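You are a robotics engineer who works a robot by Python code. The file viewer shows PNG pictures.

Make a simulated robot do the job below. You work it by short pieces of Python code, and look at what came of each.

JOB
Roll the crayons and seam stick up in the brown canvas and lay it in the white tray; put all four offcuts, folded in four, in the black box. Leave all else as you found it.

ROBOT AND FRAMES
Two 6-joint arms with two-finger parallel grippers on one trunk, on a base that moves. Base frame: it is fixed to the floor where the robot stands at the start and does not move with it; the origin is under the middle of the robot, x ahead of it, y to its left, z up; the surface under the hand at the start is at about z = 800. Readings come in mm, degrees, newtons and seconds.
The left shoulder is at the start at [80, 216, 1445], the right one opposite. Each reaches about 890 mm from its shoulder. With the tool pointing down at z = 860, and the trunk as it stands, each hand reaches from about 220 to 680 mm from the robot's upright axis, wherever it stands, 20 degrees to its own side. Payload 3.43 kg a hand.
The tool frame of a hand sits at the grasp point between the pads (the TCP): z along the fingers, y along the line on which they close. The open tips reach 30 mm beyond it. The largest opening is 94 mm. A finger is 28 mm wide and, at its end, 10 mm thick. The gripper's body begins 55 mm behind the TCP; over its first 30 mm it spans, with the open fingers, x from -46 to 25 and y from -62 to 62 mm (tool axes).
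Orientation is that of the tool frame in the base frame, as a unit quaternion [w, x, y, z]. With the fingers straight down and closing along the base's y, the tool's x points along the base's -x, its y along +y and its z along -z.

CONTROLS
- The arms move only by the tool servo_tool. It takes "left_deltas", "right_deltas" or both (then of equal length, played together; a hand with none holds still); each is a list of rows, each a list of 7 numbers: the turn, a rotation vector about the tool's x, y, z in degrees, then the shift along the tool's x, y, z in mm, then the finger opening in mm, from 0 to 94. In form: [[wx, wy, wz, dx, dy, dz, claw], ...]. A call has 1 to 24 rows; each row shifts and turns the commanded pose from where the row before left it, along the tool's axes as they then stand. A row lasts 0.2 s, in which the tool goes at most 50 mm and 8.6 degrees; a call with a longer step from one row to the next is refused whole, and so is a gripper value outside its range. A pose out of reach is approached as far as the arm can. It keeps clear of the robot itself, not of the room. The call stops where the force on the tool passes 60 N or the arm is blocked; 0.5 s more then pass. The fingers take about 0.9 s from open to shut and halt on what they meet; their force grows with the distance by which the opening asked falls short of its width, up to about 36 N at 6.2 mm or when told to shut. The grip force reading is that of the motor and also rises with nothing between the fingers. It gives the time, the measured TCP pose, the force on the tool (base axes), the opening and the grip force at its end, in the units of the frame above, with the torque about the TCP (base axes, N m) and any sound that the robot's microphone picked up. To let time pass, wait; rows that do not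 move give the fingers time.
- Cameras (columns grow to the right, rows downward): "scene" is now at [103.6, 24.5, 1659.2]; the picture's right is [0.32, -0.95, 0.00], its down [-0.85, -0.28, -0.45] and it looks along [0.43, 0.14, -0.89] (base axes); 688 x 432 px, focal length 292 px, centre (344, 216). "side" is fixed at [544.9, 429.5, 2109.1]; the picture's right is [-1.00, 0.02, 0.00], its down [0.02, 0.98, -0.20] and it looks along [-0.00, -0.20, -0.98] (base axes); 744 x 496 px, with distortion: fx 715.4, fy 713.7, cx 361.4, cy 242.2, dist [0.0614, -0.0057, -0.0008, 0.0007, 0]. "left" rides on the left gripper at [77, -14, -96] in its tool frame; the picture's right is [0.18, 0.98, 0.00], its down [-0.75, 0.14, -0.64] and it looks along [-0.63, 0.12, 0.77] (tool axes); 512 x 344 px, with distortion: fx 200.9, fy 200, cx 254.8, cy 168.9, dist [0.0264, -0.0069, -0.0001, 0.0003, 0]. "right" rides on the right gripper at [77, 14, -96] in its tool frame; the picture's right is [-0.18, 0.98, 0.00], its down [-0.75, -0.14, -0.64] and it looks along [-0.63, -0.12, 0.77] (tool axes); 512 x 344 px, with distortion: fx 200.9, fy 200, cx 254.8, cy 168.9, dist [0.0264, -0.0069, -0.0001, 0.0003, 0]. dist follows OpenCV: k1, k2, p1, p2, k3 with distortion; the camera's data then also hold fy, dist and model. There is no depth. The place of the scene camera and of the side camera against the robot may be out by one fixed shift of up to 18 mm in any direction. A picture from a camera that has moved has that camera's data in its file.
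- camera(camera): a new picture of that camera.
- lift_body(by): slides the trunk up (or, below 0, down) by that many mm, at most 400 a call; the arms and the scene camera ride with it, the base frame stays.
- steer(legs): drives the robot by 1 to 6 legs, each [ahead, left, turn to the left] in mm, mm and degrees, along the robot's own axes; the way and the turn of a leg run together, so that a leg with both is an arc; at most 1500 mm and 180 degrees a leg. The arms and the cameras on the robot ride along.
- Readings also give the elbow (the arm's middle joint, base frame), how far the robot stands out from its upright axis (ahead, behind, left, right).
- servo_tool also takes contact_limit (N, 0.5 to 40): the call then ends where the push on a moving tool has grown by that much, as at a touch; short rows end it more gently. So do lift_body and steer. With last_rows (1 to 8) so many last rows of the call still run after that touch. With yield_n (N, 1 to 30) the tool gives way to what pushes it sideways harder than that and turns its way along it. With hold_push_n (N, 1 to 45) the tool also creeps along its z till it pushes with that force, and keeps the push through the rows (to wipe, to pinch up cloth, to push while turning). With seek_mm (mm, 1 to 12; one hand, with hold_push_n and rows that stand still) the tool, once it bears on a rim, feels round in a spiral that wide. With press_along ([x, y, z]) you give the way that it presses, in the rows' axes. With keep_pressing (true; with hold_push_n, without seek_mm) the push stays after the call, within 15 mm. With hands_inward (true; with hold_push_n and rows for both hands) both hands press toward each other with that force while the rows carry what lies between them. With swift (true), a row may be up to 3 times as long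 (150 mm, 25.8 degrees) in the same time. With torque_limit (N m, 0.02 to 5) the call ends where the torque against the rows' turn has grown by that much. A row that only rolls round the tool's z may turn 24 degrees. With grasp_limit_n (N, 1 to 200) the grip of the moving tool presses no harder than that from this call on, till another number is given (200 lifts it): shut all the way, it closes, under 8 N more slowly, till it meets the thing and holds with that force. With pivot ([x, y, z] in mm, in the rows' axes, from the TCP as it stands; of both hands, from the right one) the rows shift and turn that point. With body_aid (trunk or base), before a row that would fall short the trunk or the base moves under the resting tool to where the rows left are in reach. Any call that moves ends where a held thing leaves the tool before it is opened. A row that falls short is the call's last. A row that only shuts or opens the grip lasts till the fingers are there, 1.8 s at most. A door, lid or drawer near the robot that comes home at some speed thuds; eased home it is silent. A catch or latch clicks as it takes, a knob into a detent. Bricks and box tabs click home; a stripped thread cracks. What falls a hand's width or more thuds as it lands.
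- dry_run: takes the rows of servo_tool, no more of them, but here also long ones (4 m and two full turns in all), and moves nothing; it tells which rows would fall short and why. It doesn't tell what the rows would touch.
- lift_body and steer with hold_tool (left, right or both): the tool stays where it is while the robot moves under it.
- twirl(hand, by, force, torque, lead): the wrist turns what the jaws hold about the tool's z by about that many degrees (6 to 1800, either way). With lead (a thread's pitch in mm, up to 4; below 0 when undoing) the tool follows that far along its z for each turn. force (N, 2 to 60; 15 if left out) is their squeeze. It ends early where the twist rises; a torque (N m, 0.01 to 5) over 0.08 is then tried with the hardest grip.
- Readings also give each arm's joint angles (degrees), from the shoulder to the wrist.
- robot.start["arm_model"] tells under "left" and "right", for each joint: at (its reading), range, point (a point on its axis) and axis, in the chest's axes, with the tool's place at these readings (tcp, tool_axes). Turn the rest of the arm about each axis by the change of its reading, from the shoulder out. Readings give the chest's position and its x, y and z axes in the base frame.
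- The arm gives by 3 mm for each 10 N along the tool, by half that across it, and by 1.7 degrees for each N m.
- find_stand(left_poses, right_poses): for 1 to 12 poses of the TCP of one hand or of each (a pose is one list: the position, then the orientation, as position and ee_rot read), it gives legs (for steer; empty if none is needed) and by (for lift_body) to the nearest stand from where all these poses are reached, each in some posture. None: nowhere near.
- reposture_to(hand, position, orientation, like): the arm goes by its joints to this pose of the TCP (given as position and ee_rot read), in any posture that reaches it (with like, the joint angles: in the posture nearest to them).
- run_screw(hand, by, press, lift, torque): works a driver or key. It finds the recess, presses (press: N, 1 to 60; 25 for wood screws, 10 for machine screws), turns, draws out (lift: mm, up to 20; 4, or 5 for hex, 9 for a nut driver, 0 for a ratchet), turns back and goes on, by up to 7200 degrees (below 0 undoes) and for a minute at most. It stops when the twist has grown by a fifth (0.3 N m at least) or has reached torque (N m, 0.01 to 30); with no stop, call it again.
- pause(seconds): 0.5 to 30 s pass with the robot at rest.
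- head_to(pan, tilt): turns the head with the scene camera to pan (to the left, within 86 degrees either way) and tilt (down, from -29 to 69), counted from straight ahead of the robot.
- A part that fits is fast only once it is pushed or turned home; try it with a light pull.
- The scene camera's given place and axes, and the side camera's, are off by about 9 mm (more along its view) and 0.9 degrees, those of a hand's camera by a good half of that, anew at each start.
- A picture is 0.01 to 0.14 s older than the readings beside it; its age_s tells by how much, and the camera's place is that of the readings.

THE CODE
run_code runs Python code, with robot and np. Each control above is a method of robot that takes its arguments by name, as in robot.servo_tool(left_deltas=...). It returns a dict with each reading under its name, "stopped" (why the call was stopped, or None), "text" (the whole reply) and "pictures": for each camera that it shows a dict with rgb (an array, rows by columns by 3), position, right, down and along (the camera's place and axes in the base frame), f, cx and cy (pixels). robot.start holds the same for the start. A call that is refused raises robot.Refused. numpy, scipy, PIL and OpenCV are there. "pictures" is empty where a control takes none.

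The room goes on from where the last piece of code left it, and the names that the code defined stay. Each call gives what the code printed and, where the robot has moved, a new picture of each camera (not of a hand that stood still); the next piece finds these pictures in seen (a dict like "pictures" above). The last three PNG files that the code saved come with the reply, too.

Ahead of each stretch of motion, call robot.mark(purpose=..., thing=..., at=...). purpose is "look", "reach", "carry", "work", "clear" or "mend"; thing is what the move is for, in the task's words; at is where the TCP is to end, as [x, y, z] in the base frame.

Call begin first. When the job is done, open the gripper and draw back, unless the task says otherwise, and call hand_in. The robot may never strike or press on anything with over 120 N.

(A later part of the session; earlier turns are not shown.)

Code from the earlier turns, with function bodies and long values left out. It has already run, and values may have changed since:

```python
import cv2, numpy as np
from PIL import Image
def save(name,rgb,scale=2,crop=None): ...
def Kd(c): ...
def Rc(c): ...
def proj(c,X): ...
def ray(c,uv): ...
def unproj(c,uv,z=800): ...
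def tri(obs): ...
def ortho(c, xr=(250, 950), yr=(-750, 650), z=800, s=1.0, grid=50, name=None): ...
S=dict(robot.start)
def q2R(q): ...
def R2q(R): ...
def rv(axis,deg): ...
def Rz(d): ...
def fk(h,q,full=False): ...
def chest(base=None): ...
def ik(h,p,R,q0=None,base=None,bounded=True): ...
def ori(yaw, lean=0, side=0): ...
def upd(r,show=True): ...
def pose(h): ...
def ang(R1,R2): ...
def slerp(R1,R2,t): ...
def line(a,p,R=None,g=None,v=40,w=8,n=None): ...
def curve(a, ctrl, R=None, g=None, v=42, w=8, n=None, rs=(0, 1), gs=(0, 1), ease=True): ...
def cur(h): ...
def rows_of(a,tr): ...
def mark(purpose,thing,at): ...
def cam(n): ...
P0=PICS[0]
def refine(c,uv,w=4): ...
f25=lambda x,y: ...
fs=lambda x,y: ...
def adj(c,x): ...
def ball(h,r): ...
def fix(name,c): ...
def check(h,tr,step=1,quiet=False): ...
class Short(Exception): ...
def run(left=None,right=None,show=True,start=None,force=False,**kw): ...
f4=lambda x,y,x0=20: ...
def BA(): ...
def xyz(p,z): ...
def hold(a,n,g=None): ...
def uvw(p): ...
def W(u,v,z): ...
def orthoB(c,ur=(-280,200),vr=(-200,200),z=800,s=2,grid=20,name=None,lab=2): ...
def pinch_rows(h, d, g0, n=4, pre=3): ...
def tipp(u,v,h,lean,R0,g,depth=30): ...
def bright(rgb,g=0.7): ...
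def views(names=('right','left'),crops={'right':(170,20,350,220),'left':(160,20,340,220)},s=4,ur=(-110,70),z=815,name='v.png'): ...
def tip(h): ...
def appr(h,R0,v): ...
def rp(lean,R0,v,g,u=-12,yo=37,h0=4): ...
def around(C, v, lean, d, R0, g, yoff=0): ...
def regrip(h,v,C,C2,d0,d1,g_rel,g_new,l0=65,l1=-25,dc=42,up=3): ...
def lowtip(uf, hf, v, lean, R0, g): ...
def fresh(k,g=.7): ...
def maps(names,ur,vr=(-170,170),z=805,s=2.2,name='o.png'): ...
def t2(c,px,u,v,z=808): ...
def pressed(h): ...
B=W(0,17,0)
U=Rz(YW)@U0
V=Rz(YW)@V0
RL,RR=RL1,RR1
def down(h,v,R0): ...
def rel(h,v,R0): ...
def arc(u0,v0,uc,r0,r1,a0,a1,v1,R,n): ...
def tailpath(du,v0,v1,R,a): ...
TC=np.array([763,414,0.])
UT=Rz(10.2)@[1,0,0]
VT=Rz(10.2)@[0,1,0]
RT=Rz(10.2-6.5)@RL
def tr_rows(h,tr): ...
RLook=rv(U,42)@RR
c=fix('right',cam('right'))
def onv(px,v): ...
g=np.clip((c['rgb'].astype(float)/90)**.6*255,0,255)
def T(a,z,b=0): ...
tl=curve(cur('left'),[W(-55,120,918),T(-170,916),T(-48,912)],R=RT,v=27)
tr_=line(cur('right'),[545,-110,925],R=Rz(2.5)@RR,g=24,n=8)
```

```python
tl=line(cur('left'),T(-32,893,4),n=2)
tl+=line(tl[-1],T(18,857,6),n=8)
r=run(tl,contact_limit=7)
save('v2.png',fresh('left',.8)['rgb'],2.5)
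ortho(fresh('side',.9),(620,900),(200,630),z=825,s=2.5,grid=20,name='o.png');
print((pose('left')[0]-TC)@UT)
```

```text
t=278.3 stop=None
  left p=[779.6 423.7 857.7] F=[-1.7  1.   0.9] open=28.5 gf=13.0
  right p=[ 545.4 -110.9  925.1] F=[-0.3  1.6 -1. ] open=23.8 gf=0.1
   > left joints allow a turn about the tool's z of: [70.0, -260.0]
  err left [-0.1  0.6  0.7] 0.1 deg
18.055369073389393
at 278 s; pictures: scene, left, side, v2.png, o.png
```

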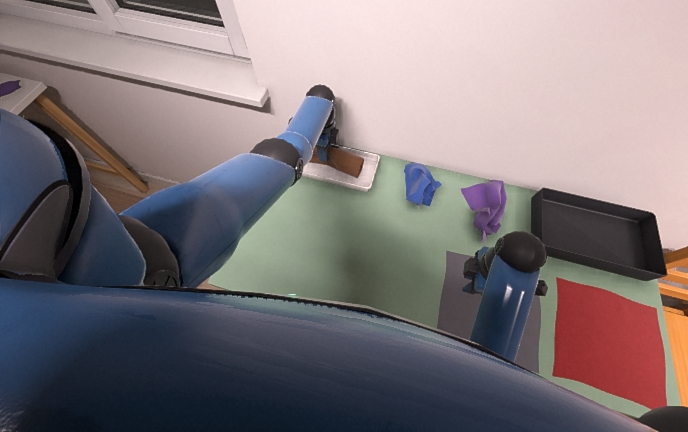

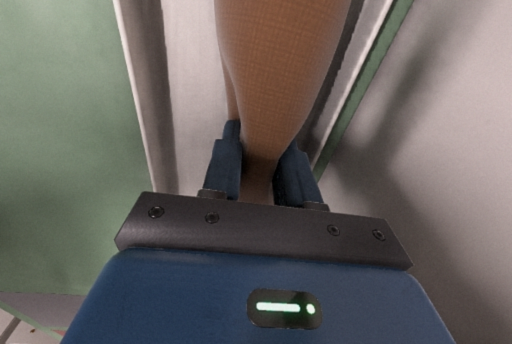

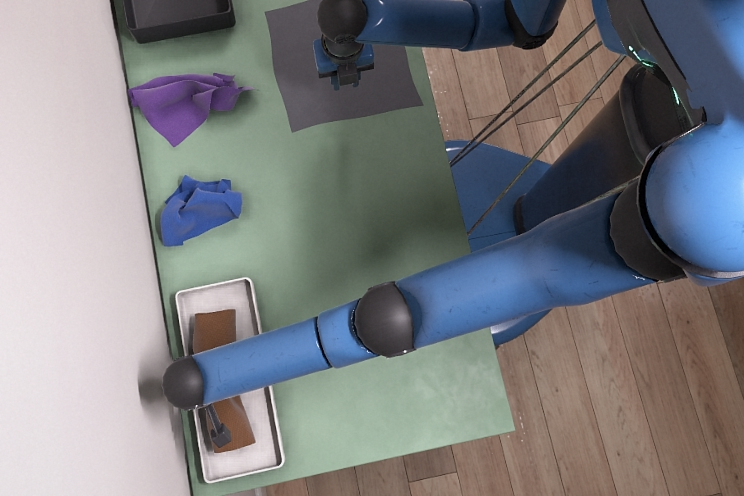

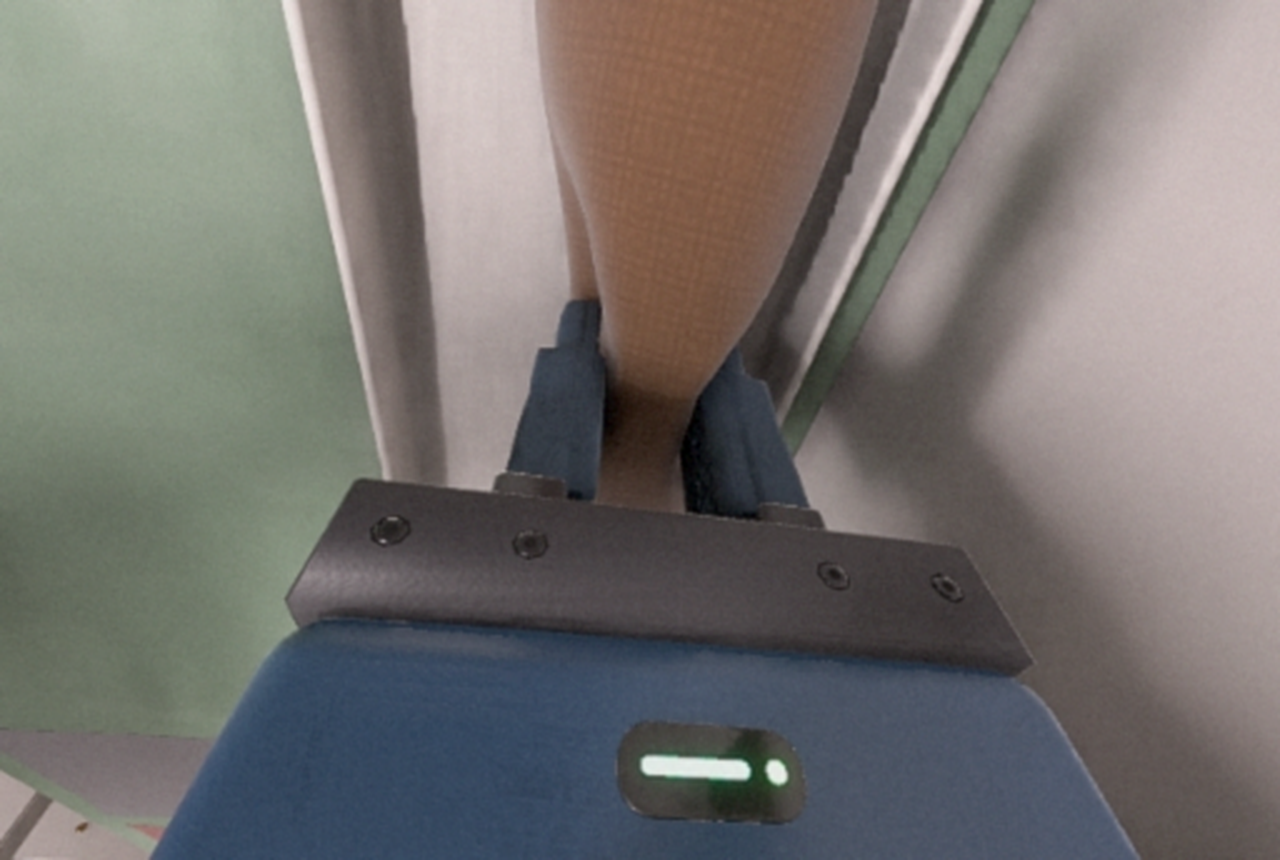

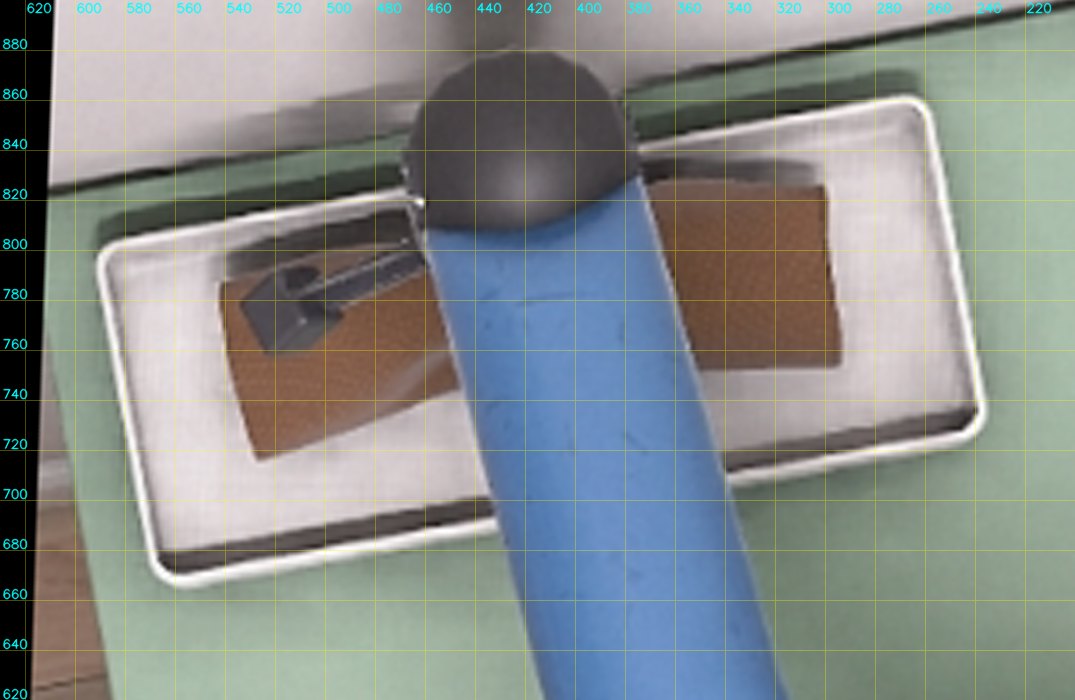

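```python
tl=line(cur('left'),T(20,853,6),n=2)
r=run(tl,contact_limit=6,show=False)
print(S['left_contact_force'],S['left_opening'],r['stopped'])
mark('clear','roll of brown canvas',T(-40,930))
a=cur('left');z=a[0][2]
tl=[(T(20,z,6),RT,32),(T(20,z,6),RT,36),(T(20,z,6),RT,41),(T(19,z,6),RT,47),(T(17,z,6),RT,53),(T(15,z,6),RT,58),(T(14,z,6),RT,58),(T(14,z,6),RT,58)]
r=run(tl)
save('v2.png',fresh('left',.8)['rgb'],2.5)
ortho(fresh('side',.9),(620,900),(200,630),z=825,s=2.5,grid=20,name='o.png');
```

```text
t=279.5 stop=stopped in row 2 (left hand): the force on the tool changed by as much as was asked; the commanded pose now lies on the row's line, as far along as the tool got
  left p=[781.7 422.9 856.6] F=[-2.7  0.6  2.6] open=28.5 gf=13.1
  right p=[ 545.2 -110.8  925.2] F=[-0.7  0.5  0.4] open=23.8 gf=0.1
   > left joints allow a turn about the tool's z of: [70.0, -260.0]
   > stopped in row 2 (left hand): the force on the tool changed by as much as was asked; the commanded pose now lies on the row's line, as far along as the tool got
[-2.7, 0.6, 2.6] 28.5 stopped in row 2 (left hand): the force on the tool changed by as much as was asked; the commanded pose now lies on the row's line, as far along as the tool got
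t=281.5 stop=None
  left p=[774.4 422.7 855.2] F=[-2.2  0.5  1. ] open=57.6 gf=0.0
  right p=[ 545.4 -110.9  925.2] F=[-0.7  0.7  0.5] open=23.8 gf=0.0
   > left joints allow a turn about the tool's z of: [70.0, -260.0]
  err left [-1.3  0.3 -1.4] 0.2 deg
at 282 s; pictures: scene, left, side, v2.png, o.png
```

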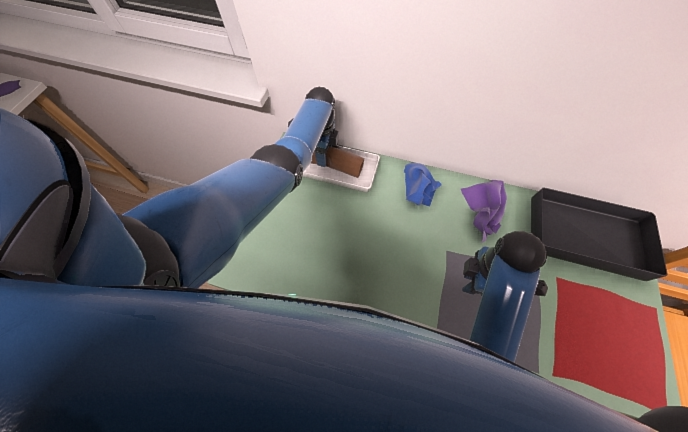

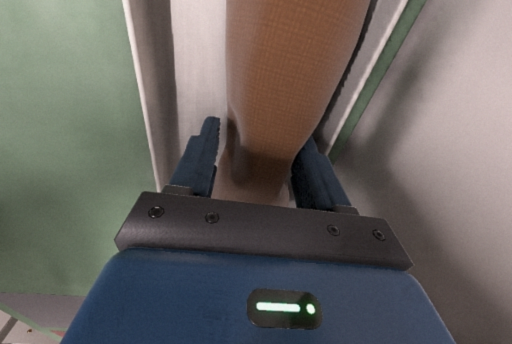

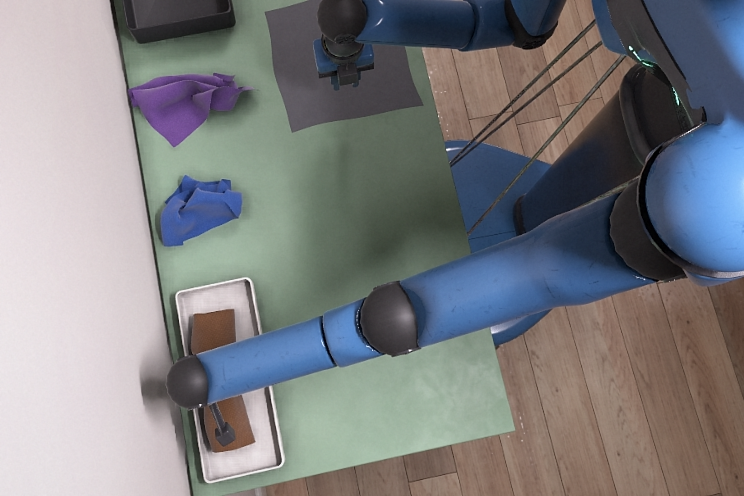

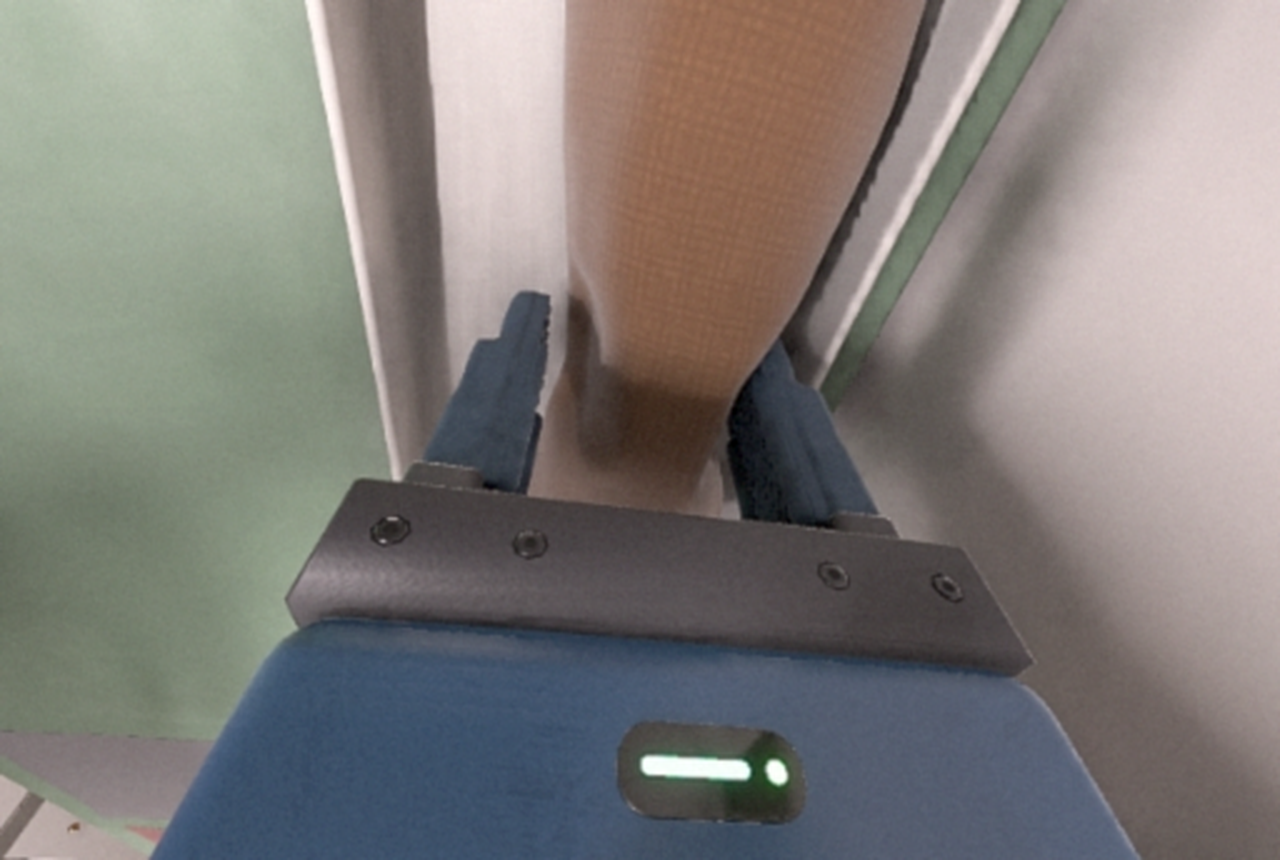

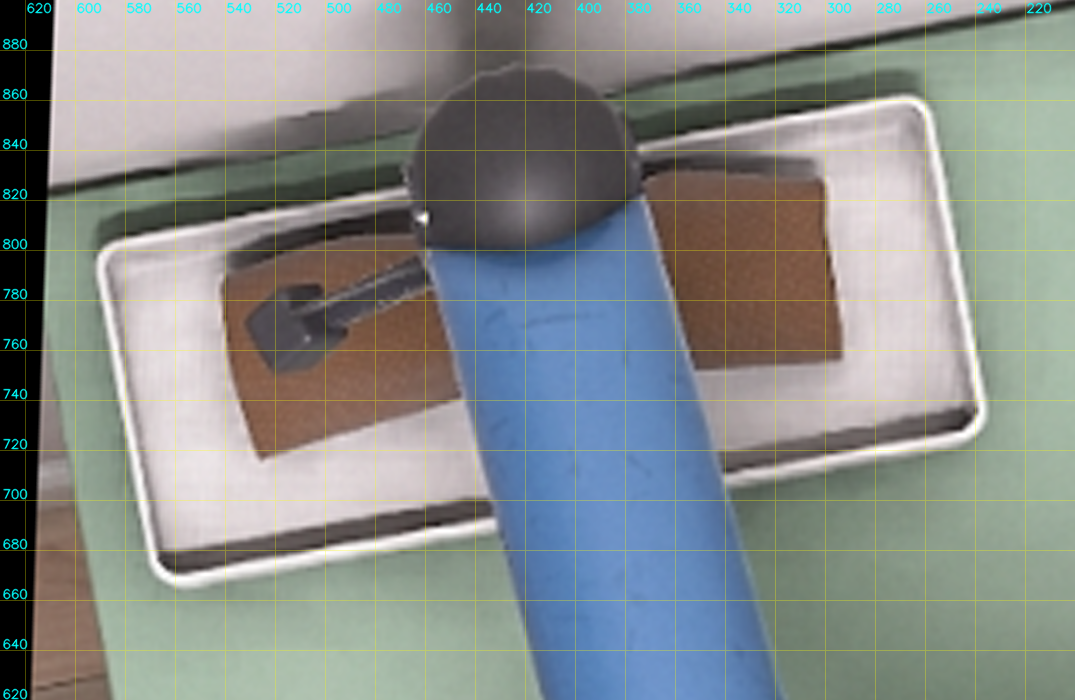

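```python
tl=line(cur('left'),T(14,860,6),g=67,n=3)
tl+=line(tl[-1],T(13,905,6),n=5)
tl+=line(tl[-1],T(-10,935,6),n=2)
r=run(tl)
save('v2.png',fresh('left',.8)['rgb'],2.5)
ortho(fresh('side',.9),(620,900),(200,630),z=825,s=2.5,grid=20,name='o.png');
save('v3.png',fresh('scene',.9)['rgb'],8,(265,120,395,200))
```

```text
t=284.0 stop=None
  left p=[751.7 418.4 934.9] F=[-2.2  1.   0.2] open=66.5 gf=0.1
  right p=[ 545.1 -110.9  925.3] F=[0.5 1.  1.1] open=23.8 gf=0.2
   > left joints allow a turn about the tool's z of: [70.0, -260.0]
  err left [-0.4  0.3 -0.1] 0.1 deg
at 284 s; pictures: scene, left, side, v2.png, o.png, v3.png
```

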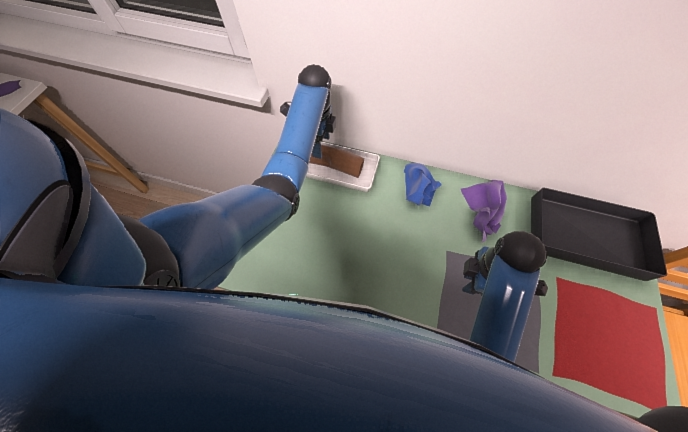

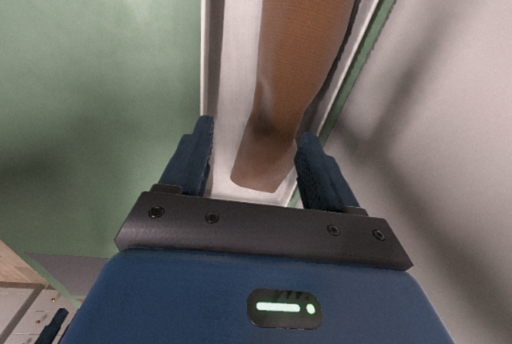

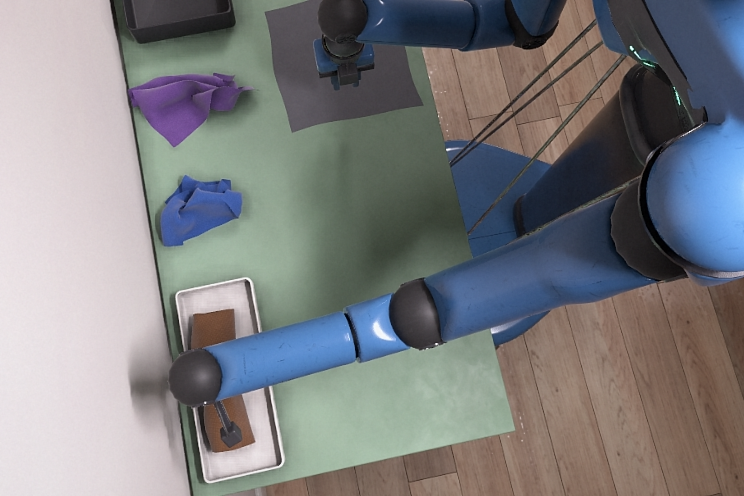

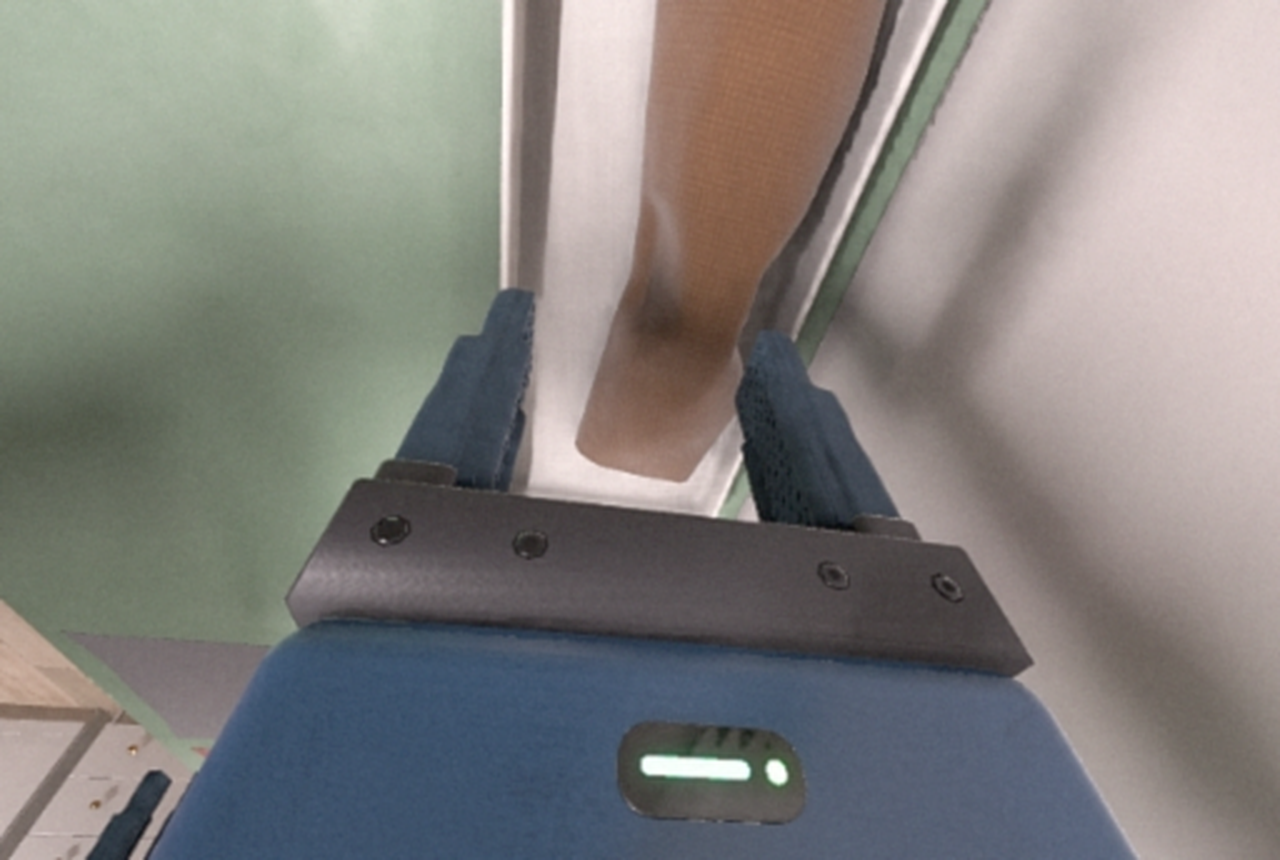

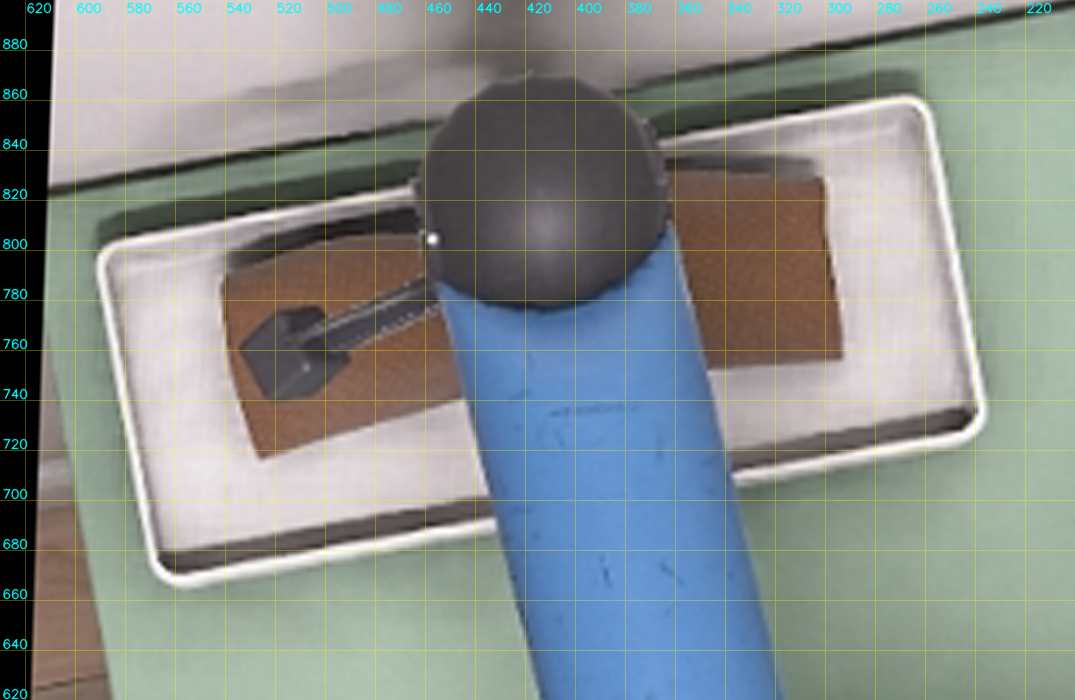

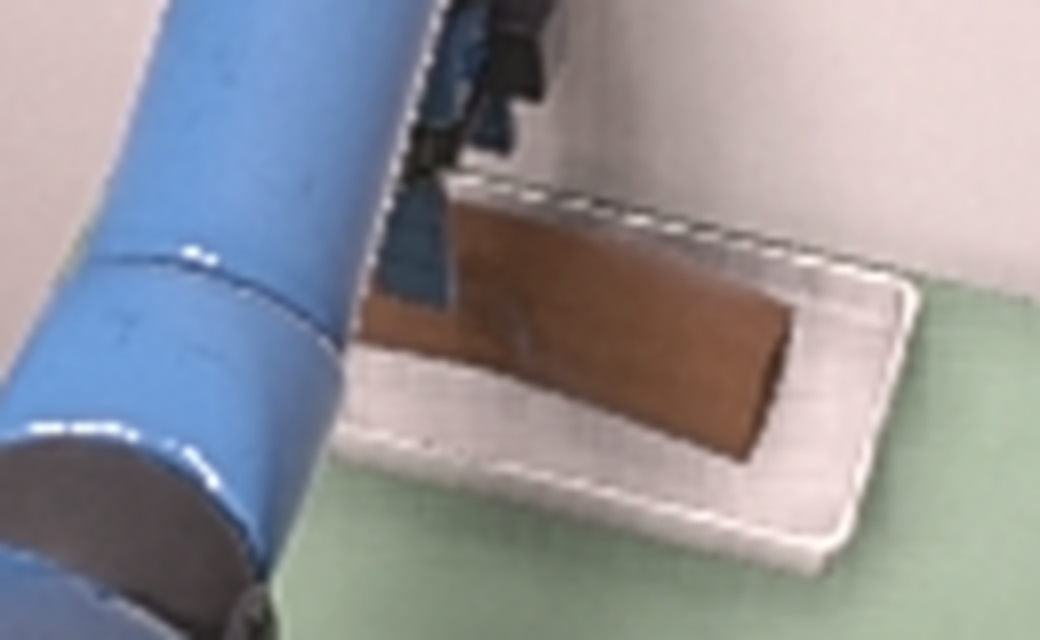

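```python
def avg(k,n=6,g=.8):
    cs=[cam(k) for i in range(n)];c=fix(k,cs[0]);c['rgb']=bright(np.mean([x['rgb'].astype(float) for x in cs],0).astype(np.uint8),g);return c
cside=avg('side');cscene=avg('scene');cright=avg('right')
a=ortho(cside,(700,960),(-10,230),z=820,s=3.6,grid=20);b=ortho(cscene,(700,960),(-10,230),z=820,s=3.6,grid=20)
Image.fromarray(np.hstack([a,b])).save('o.png')
save('v2.png',cside['rgb'],11,(150,165,255,255))
save('v3.png',cright['rgb'],10,(45,180,155,260))
```

```text
at 284 s; pictures: o.png, v2.png, v3.png
```

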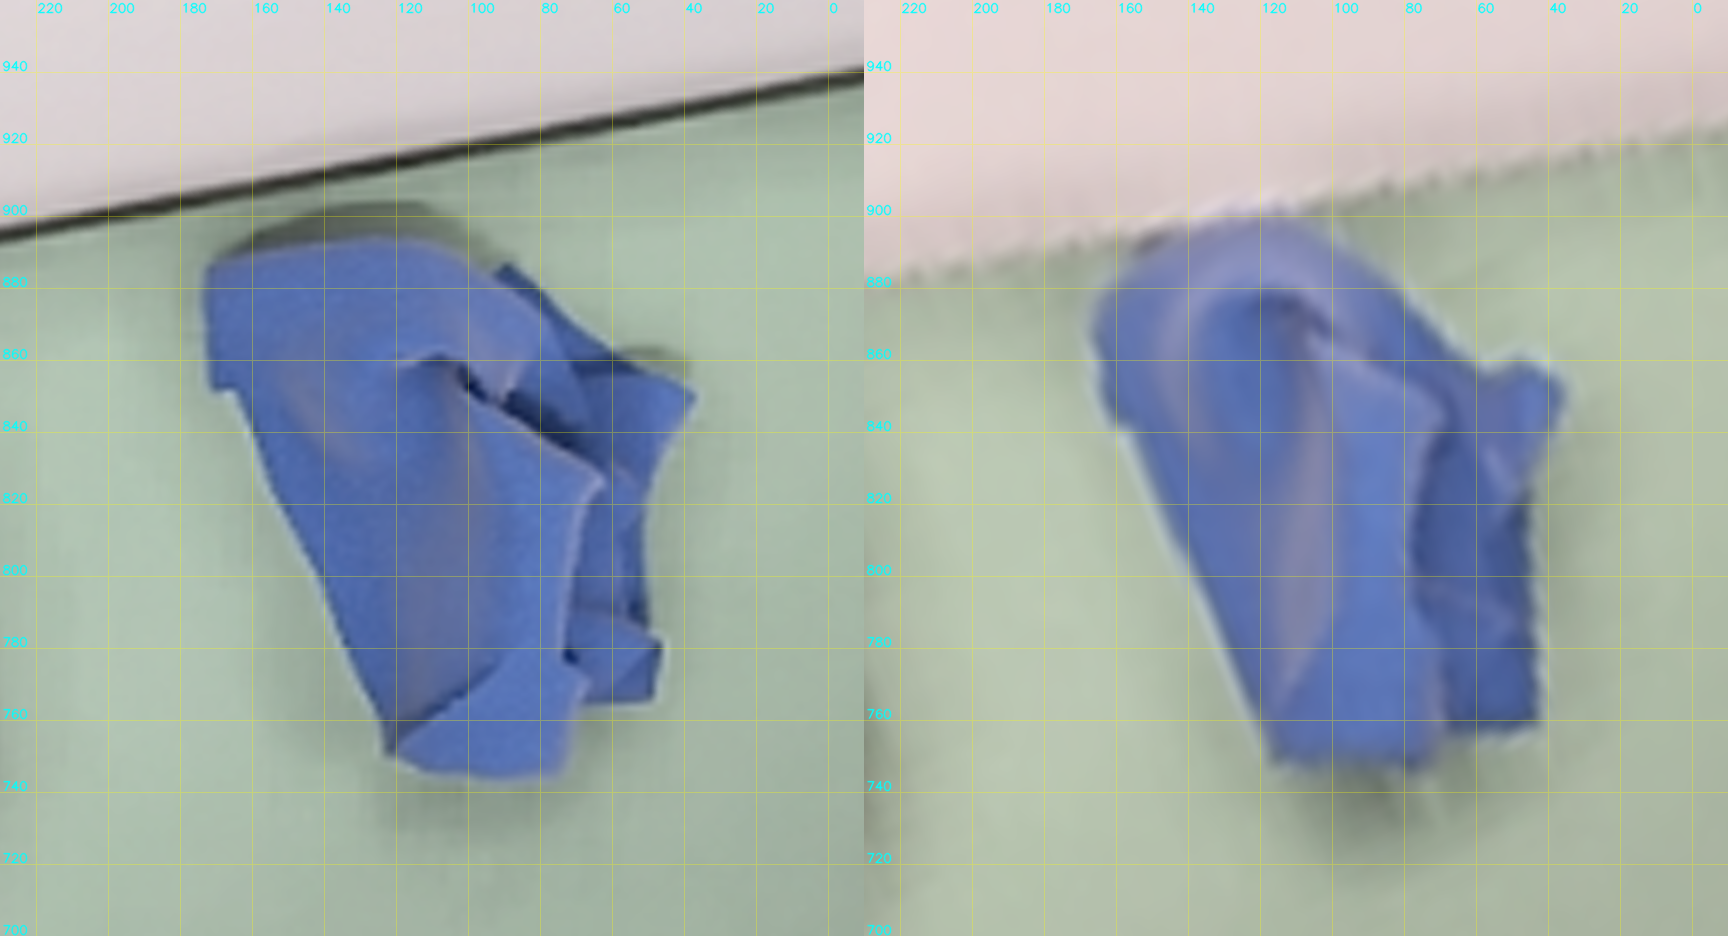

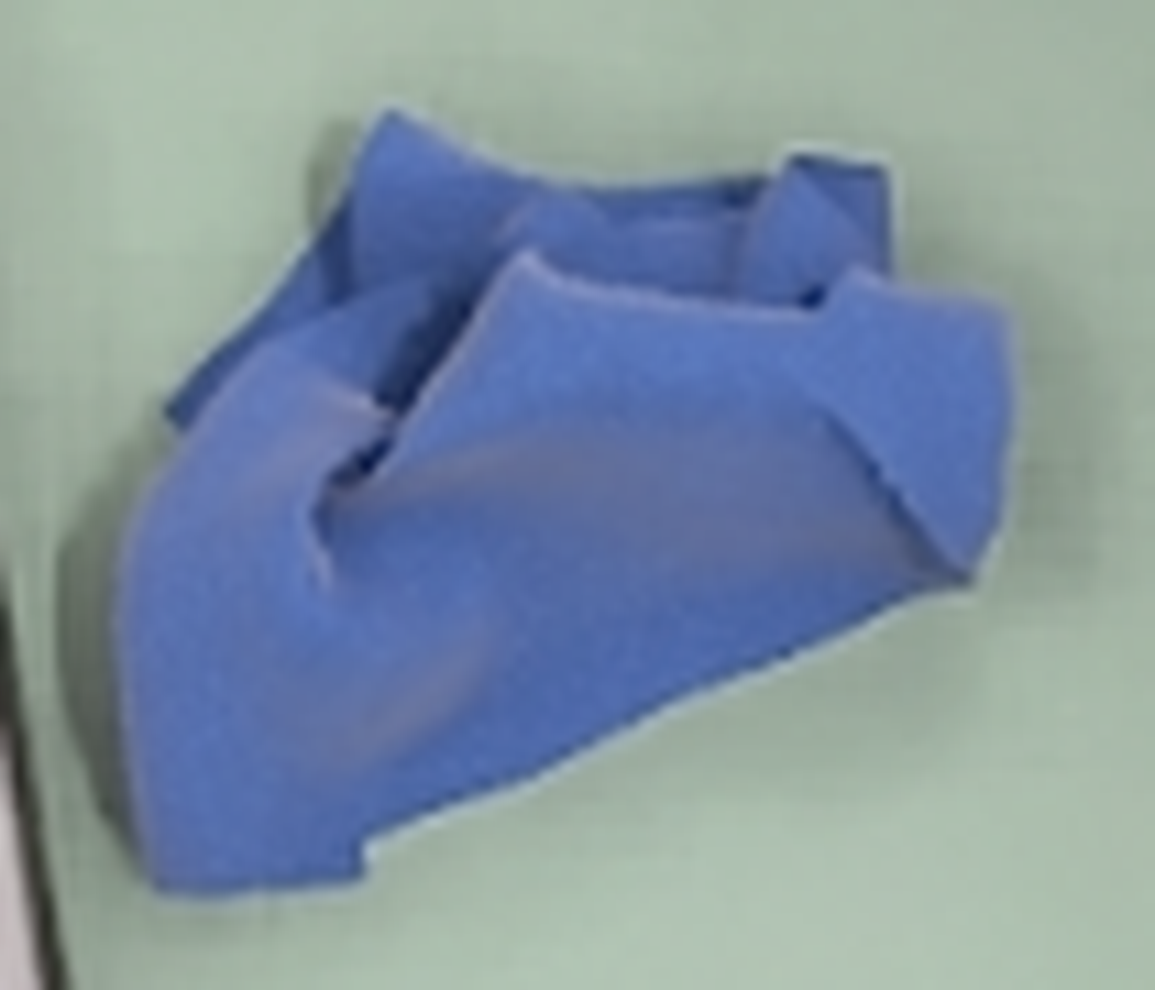

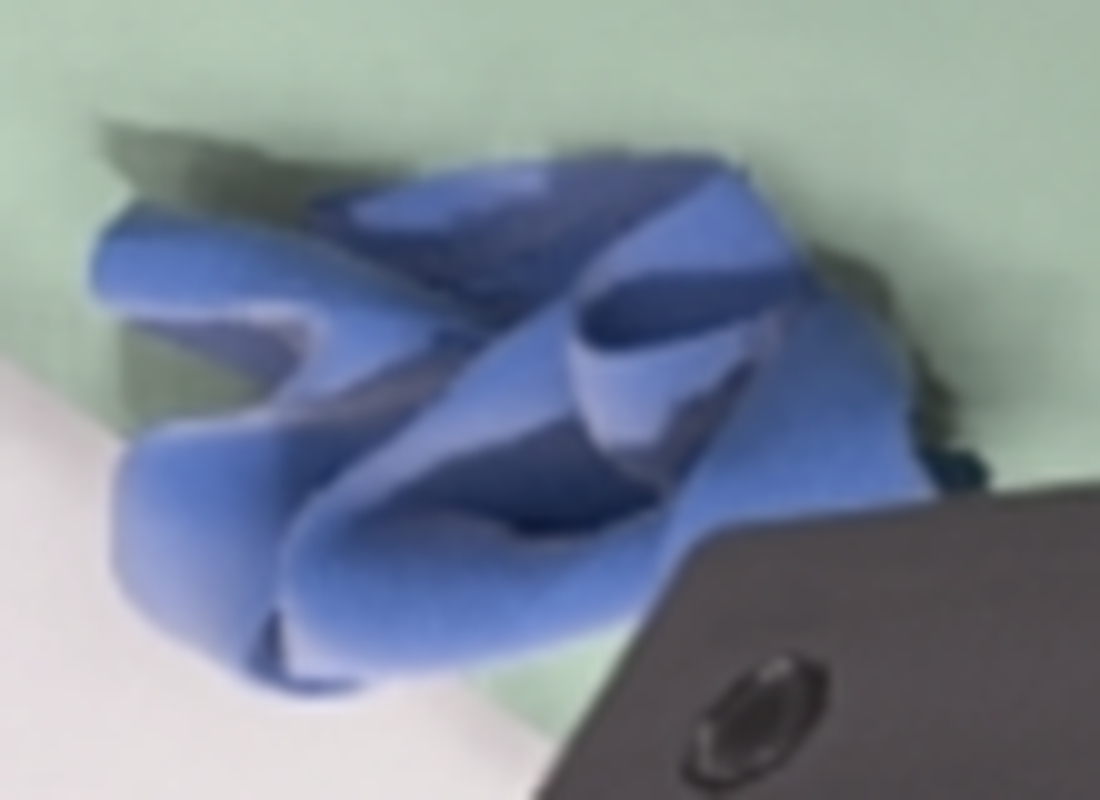

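```python
mark('reach','blue offcut',[770,190,915])
tl=curve(cur('left'),[[740,300,935],[770,190,915]],g=40,n=7)
r=run(tl)
cl1=avg('left',4)
save('v2.png',cl1['rgb'],5.5,(220,20,460,250))
c=avg('side',4)
ortho(c,(620,900),(200,630),z=825,s=2.5,grid=20,name='o.png');
```

```text
t=286.0 stop=None
  left p=[770.3 189.9 916.1] F=[-0.9  1.8  1.4] open=40.5 gf=0.0
  right p=[ 545.4 -110.8  925.2] F=[0.6 1.1 0.2] open=23.8 gf=0.0
   > left joints allow a turn about the tool's z of: [100.0, -240.0]
  err left [ 0.3 -0.1  1.1] 0.3 deg
at 286 s; pictures: scene, left, side, v2.png, o.png
```

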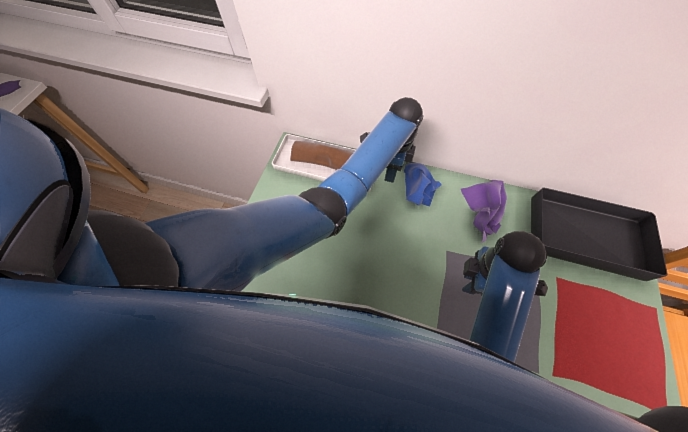

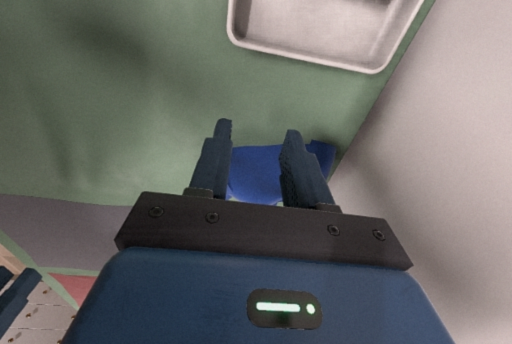

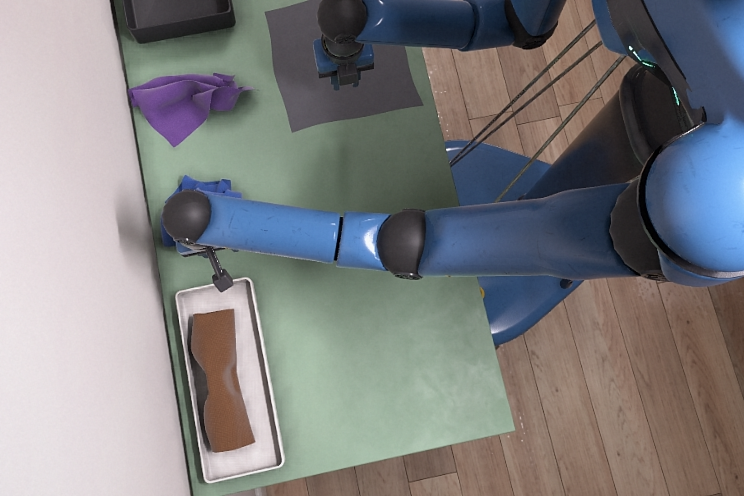

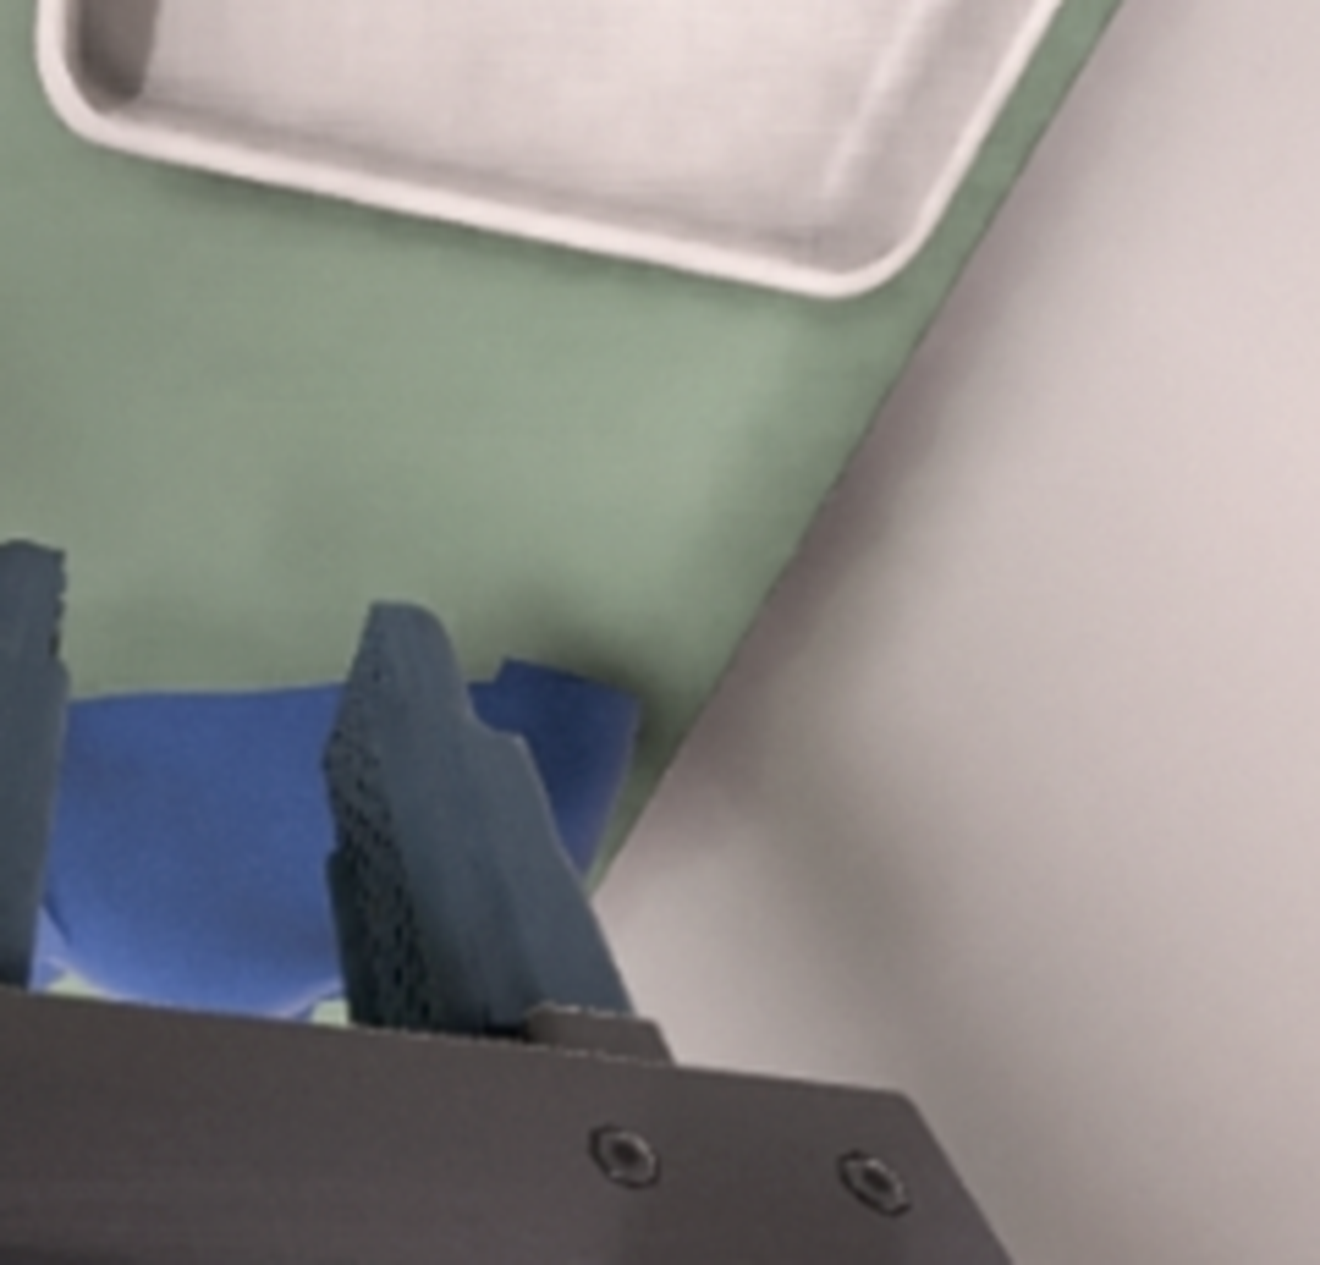

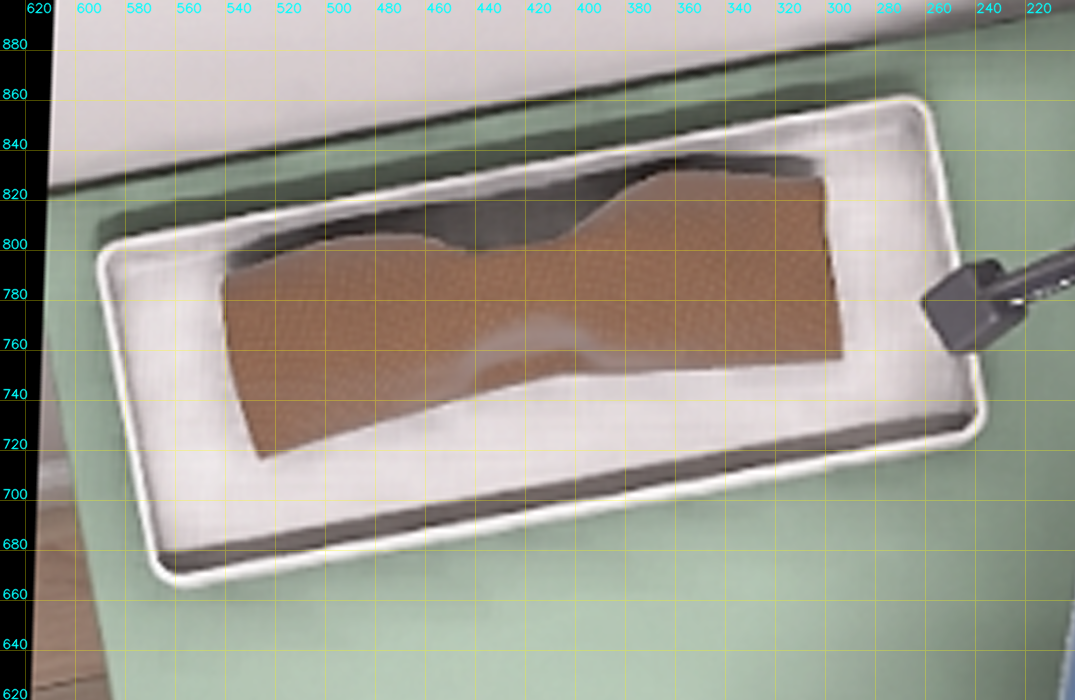

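```python
B_old,U_old,V_old=B.copy(),U.copy(),V.copy()
RL=Rz(10-6.5)@RL;RR=Rz(10-6.5)@RR
B=np.array([167.,54,0]);U=Rz(10)@[1.,0,0];V=Rz(10)@[0,1.,0]
print(RL[:,1],U,RL[:,0],RR[:,0])
def plane(c,a,b):
    n=np.cross(ray(c,a)[0],ray(c,b)[0]);return n/np.linalg.norm(n),np.array(c['position'])
n,o=plane(cl1,(220+70/5.5,20+703/5.5),(220+495/5.5,20+682/5.5))
for px in [(365,848),(530,780),(700,695),(900,605)]:
    q=(150+px[0]/11,165+px[1]/11);d=ray(cside,q)[0];o2=np.array(cside['position']);t=((o-o2)@n)/(d@n);X=o2+t*d;print(X,uvw(X))
print(tri([(cl1,(220+507/5.5,20+660/5.5)),(cside,(150+363/11,165+878/11))]),tri([(cl1,(220+640/5.5,20+700/5.5)),(cside,(150+157/11,165+893/11))]))
for h,R0,v in(('left',RL,-50),):
  for u in (400,480,560):
    for z in (1000,1060,1120):
        print(u,z,[ (l,round(ik(h,W(u,v,z),rv(V,-l)@R0)[1],1)) for l in (0,15,30,45,60)])
print(ik('left',[816,139,831],Rz(14)@RL))
```

```text
[1.  0.2 0. ] [1.  0.2 0. ] [-0.2  1.   0. ] [ 0.2 -1.   0. ]
[853.8 163.8 805.9] [[695.4 -11.1 805.9]]
[825.6 153.3 808.9] [[665.8 -16.6 808.9]]
[797.7 138.4 805.7] [[635.8 -26.4 805.7]]
[763.9 123.5 806.1] [[599.9 -35.2 806.1]]
(array([854.8, 168.5, 803.1]), [array([-0.1,  0.1]), array([-0.1,  0.1])]) (array([889. , 170.7, 804.7]), [array([-0.2,  0.1]), array([-0.1,  0.1])])
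400 1000 [(0, 29.8), (15, 0.0), (30, 0.0), (45, 0.0), (60, 0.0)]
400 1060 [(0, 62.4), (15, 27.5), (30, 0.0), (45, 0.0), (60, 0.0)]
400 1120 [(0, 93.8), (15, 58.0), (30, 19.4), (45, 0.0), (60, 0.0)]
480 1000 [(0, 14.8), (15, 0.0), (30, 0.0), (45, 0.0), (60, 0.0)]
480 1060 [(0, 48.3), (15, 12.2), (30, 0.0), (45, 0.0), (60, 0.0)]
480 1120 [(0, 79.7), (15, 42.4), (30, 2.3), (45, 0.0), (60, 0.0)]
560 1000 [(0, 0.0), (15, 0.0), (30, 0.0), (45, 0.0), (60, 0.0)]
560 1060 [(0, 21.4), (15, 0.0), (30, 0.0), (45, 0.0), (60, 0.0)]
560 1120 [(0, 53.5), (15, 18.5), (30, 0.0), (45, 0.0), (60, 0.0)]
(array([-22.1,  53. ,   0. ,  12.5,   0. , -60.7, -52.9]), 26.653723345985362)
at 286 s; pictures: none, as the robot has not moved
```

```python
save('v2.png',bright(cscene['rgb'],.55),8,(515,175,680,295))
save('v3.png',bright(cside['rgb'],.55),9,(105,0,255,60))
print(type(P0),P0.keys() if hasattr(P0,'keys') else len(P0))
c0=fix('scene',P0['scene']);save('o.png',bright(c0['rgb'],.5),7,(440,120,640,260))
```

```text
<class 'dict'> dict_keys(['scene', 'right', 'left', 'side'])
at 286 s; pictures: v2.png, v3.png, o.png
```

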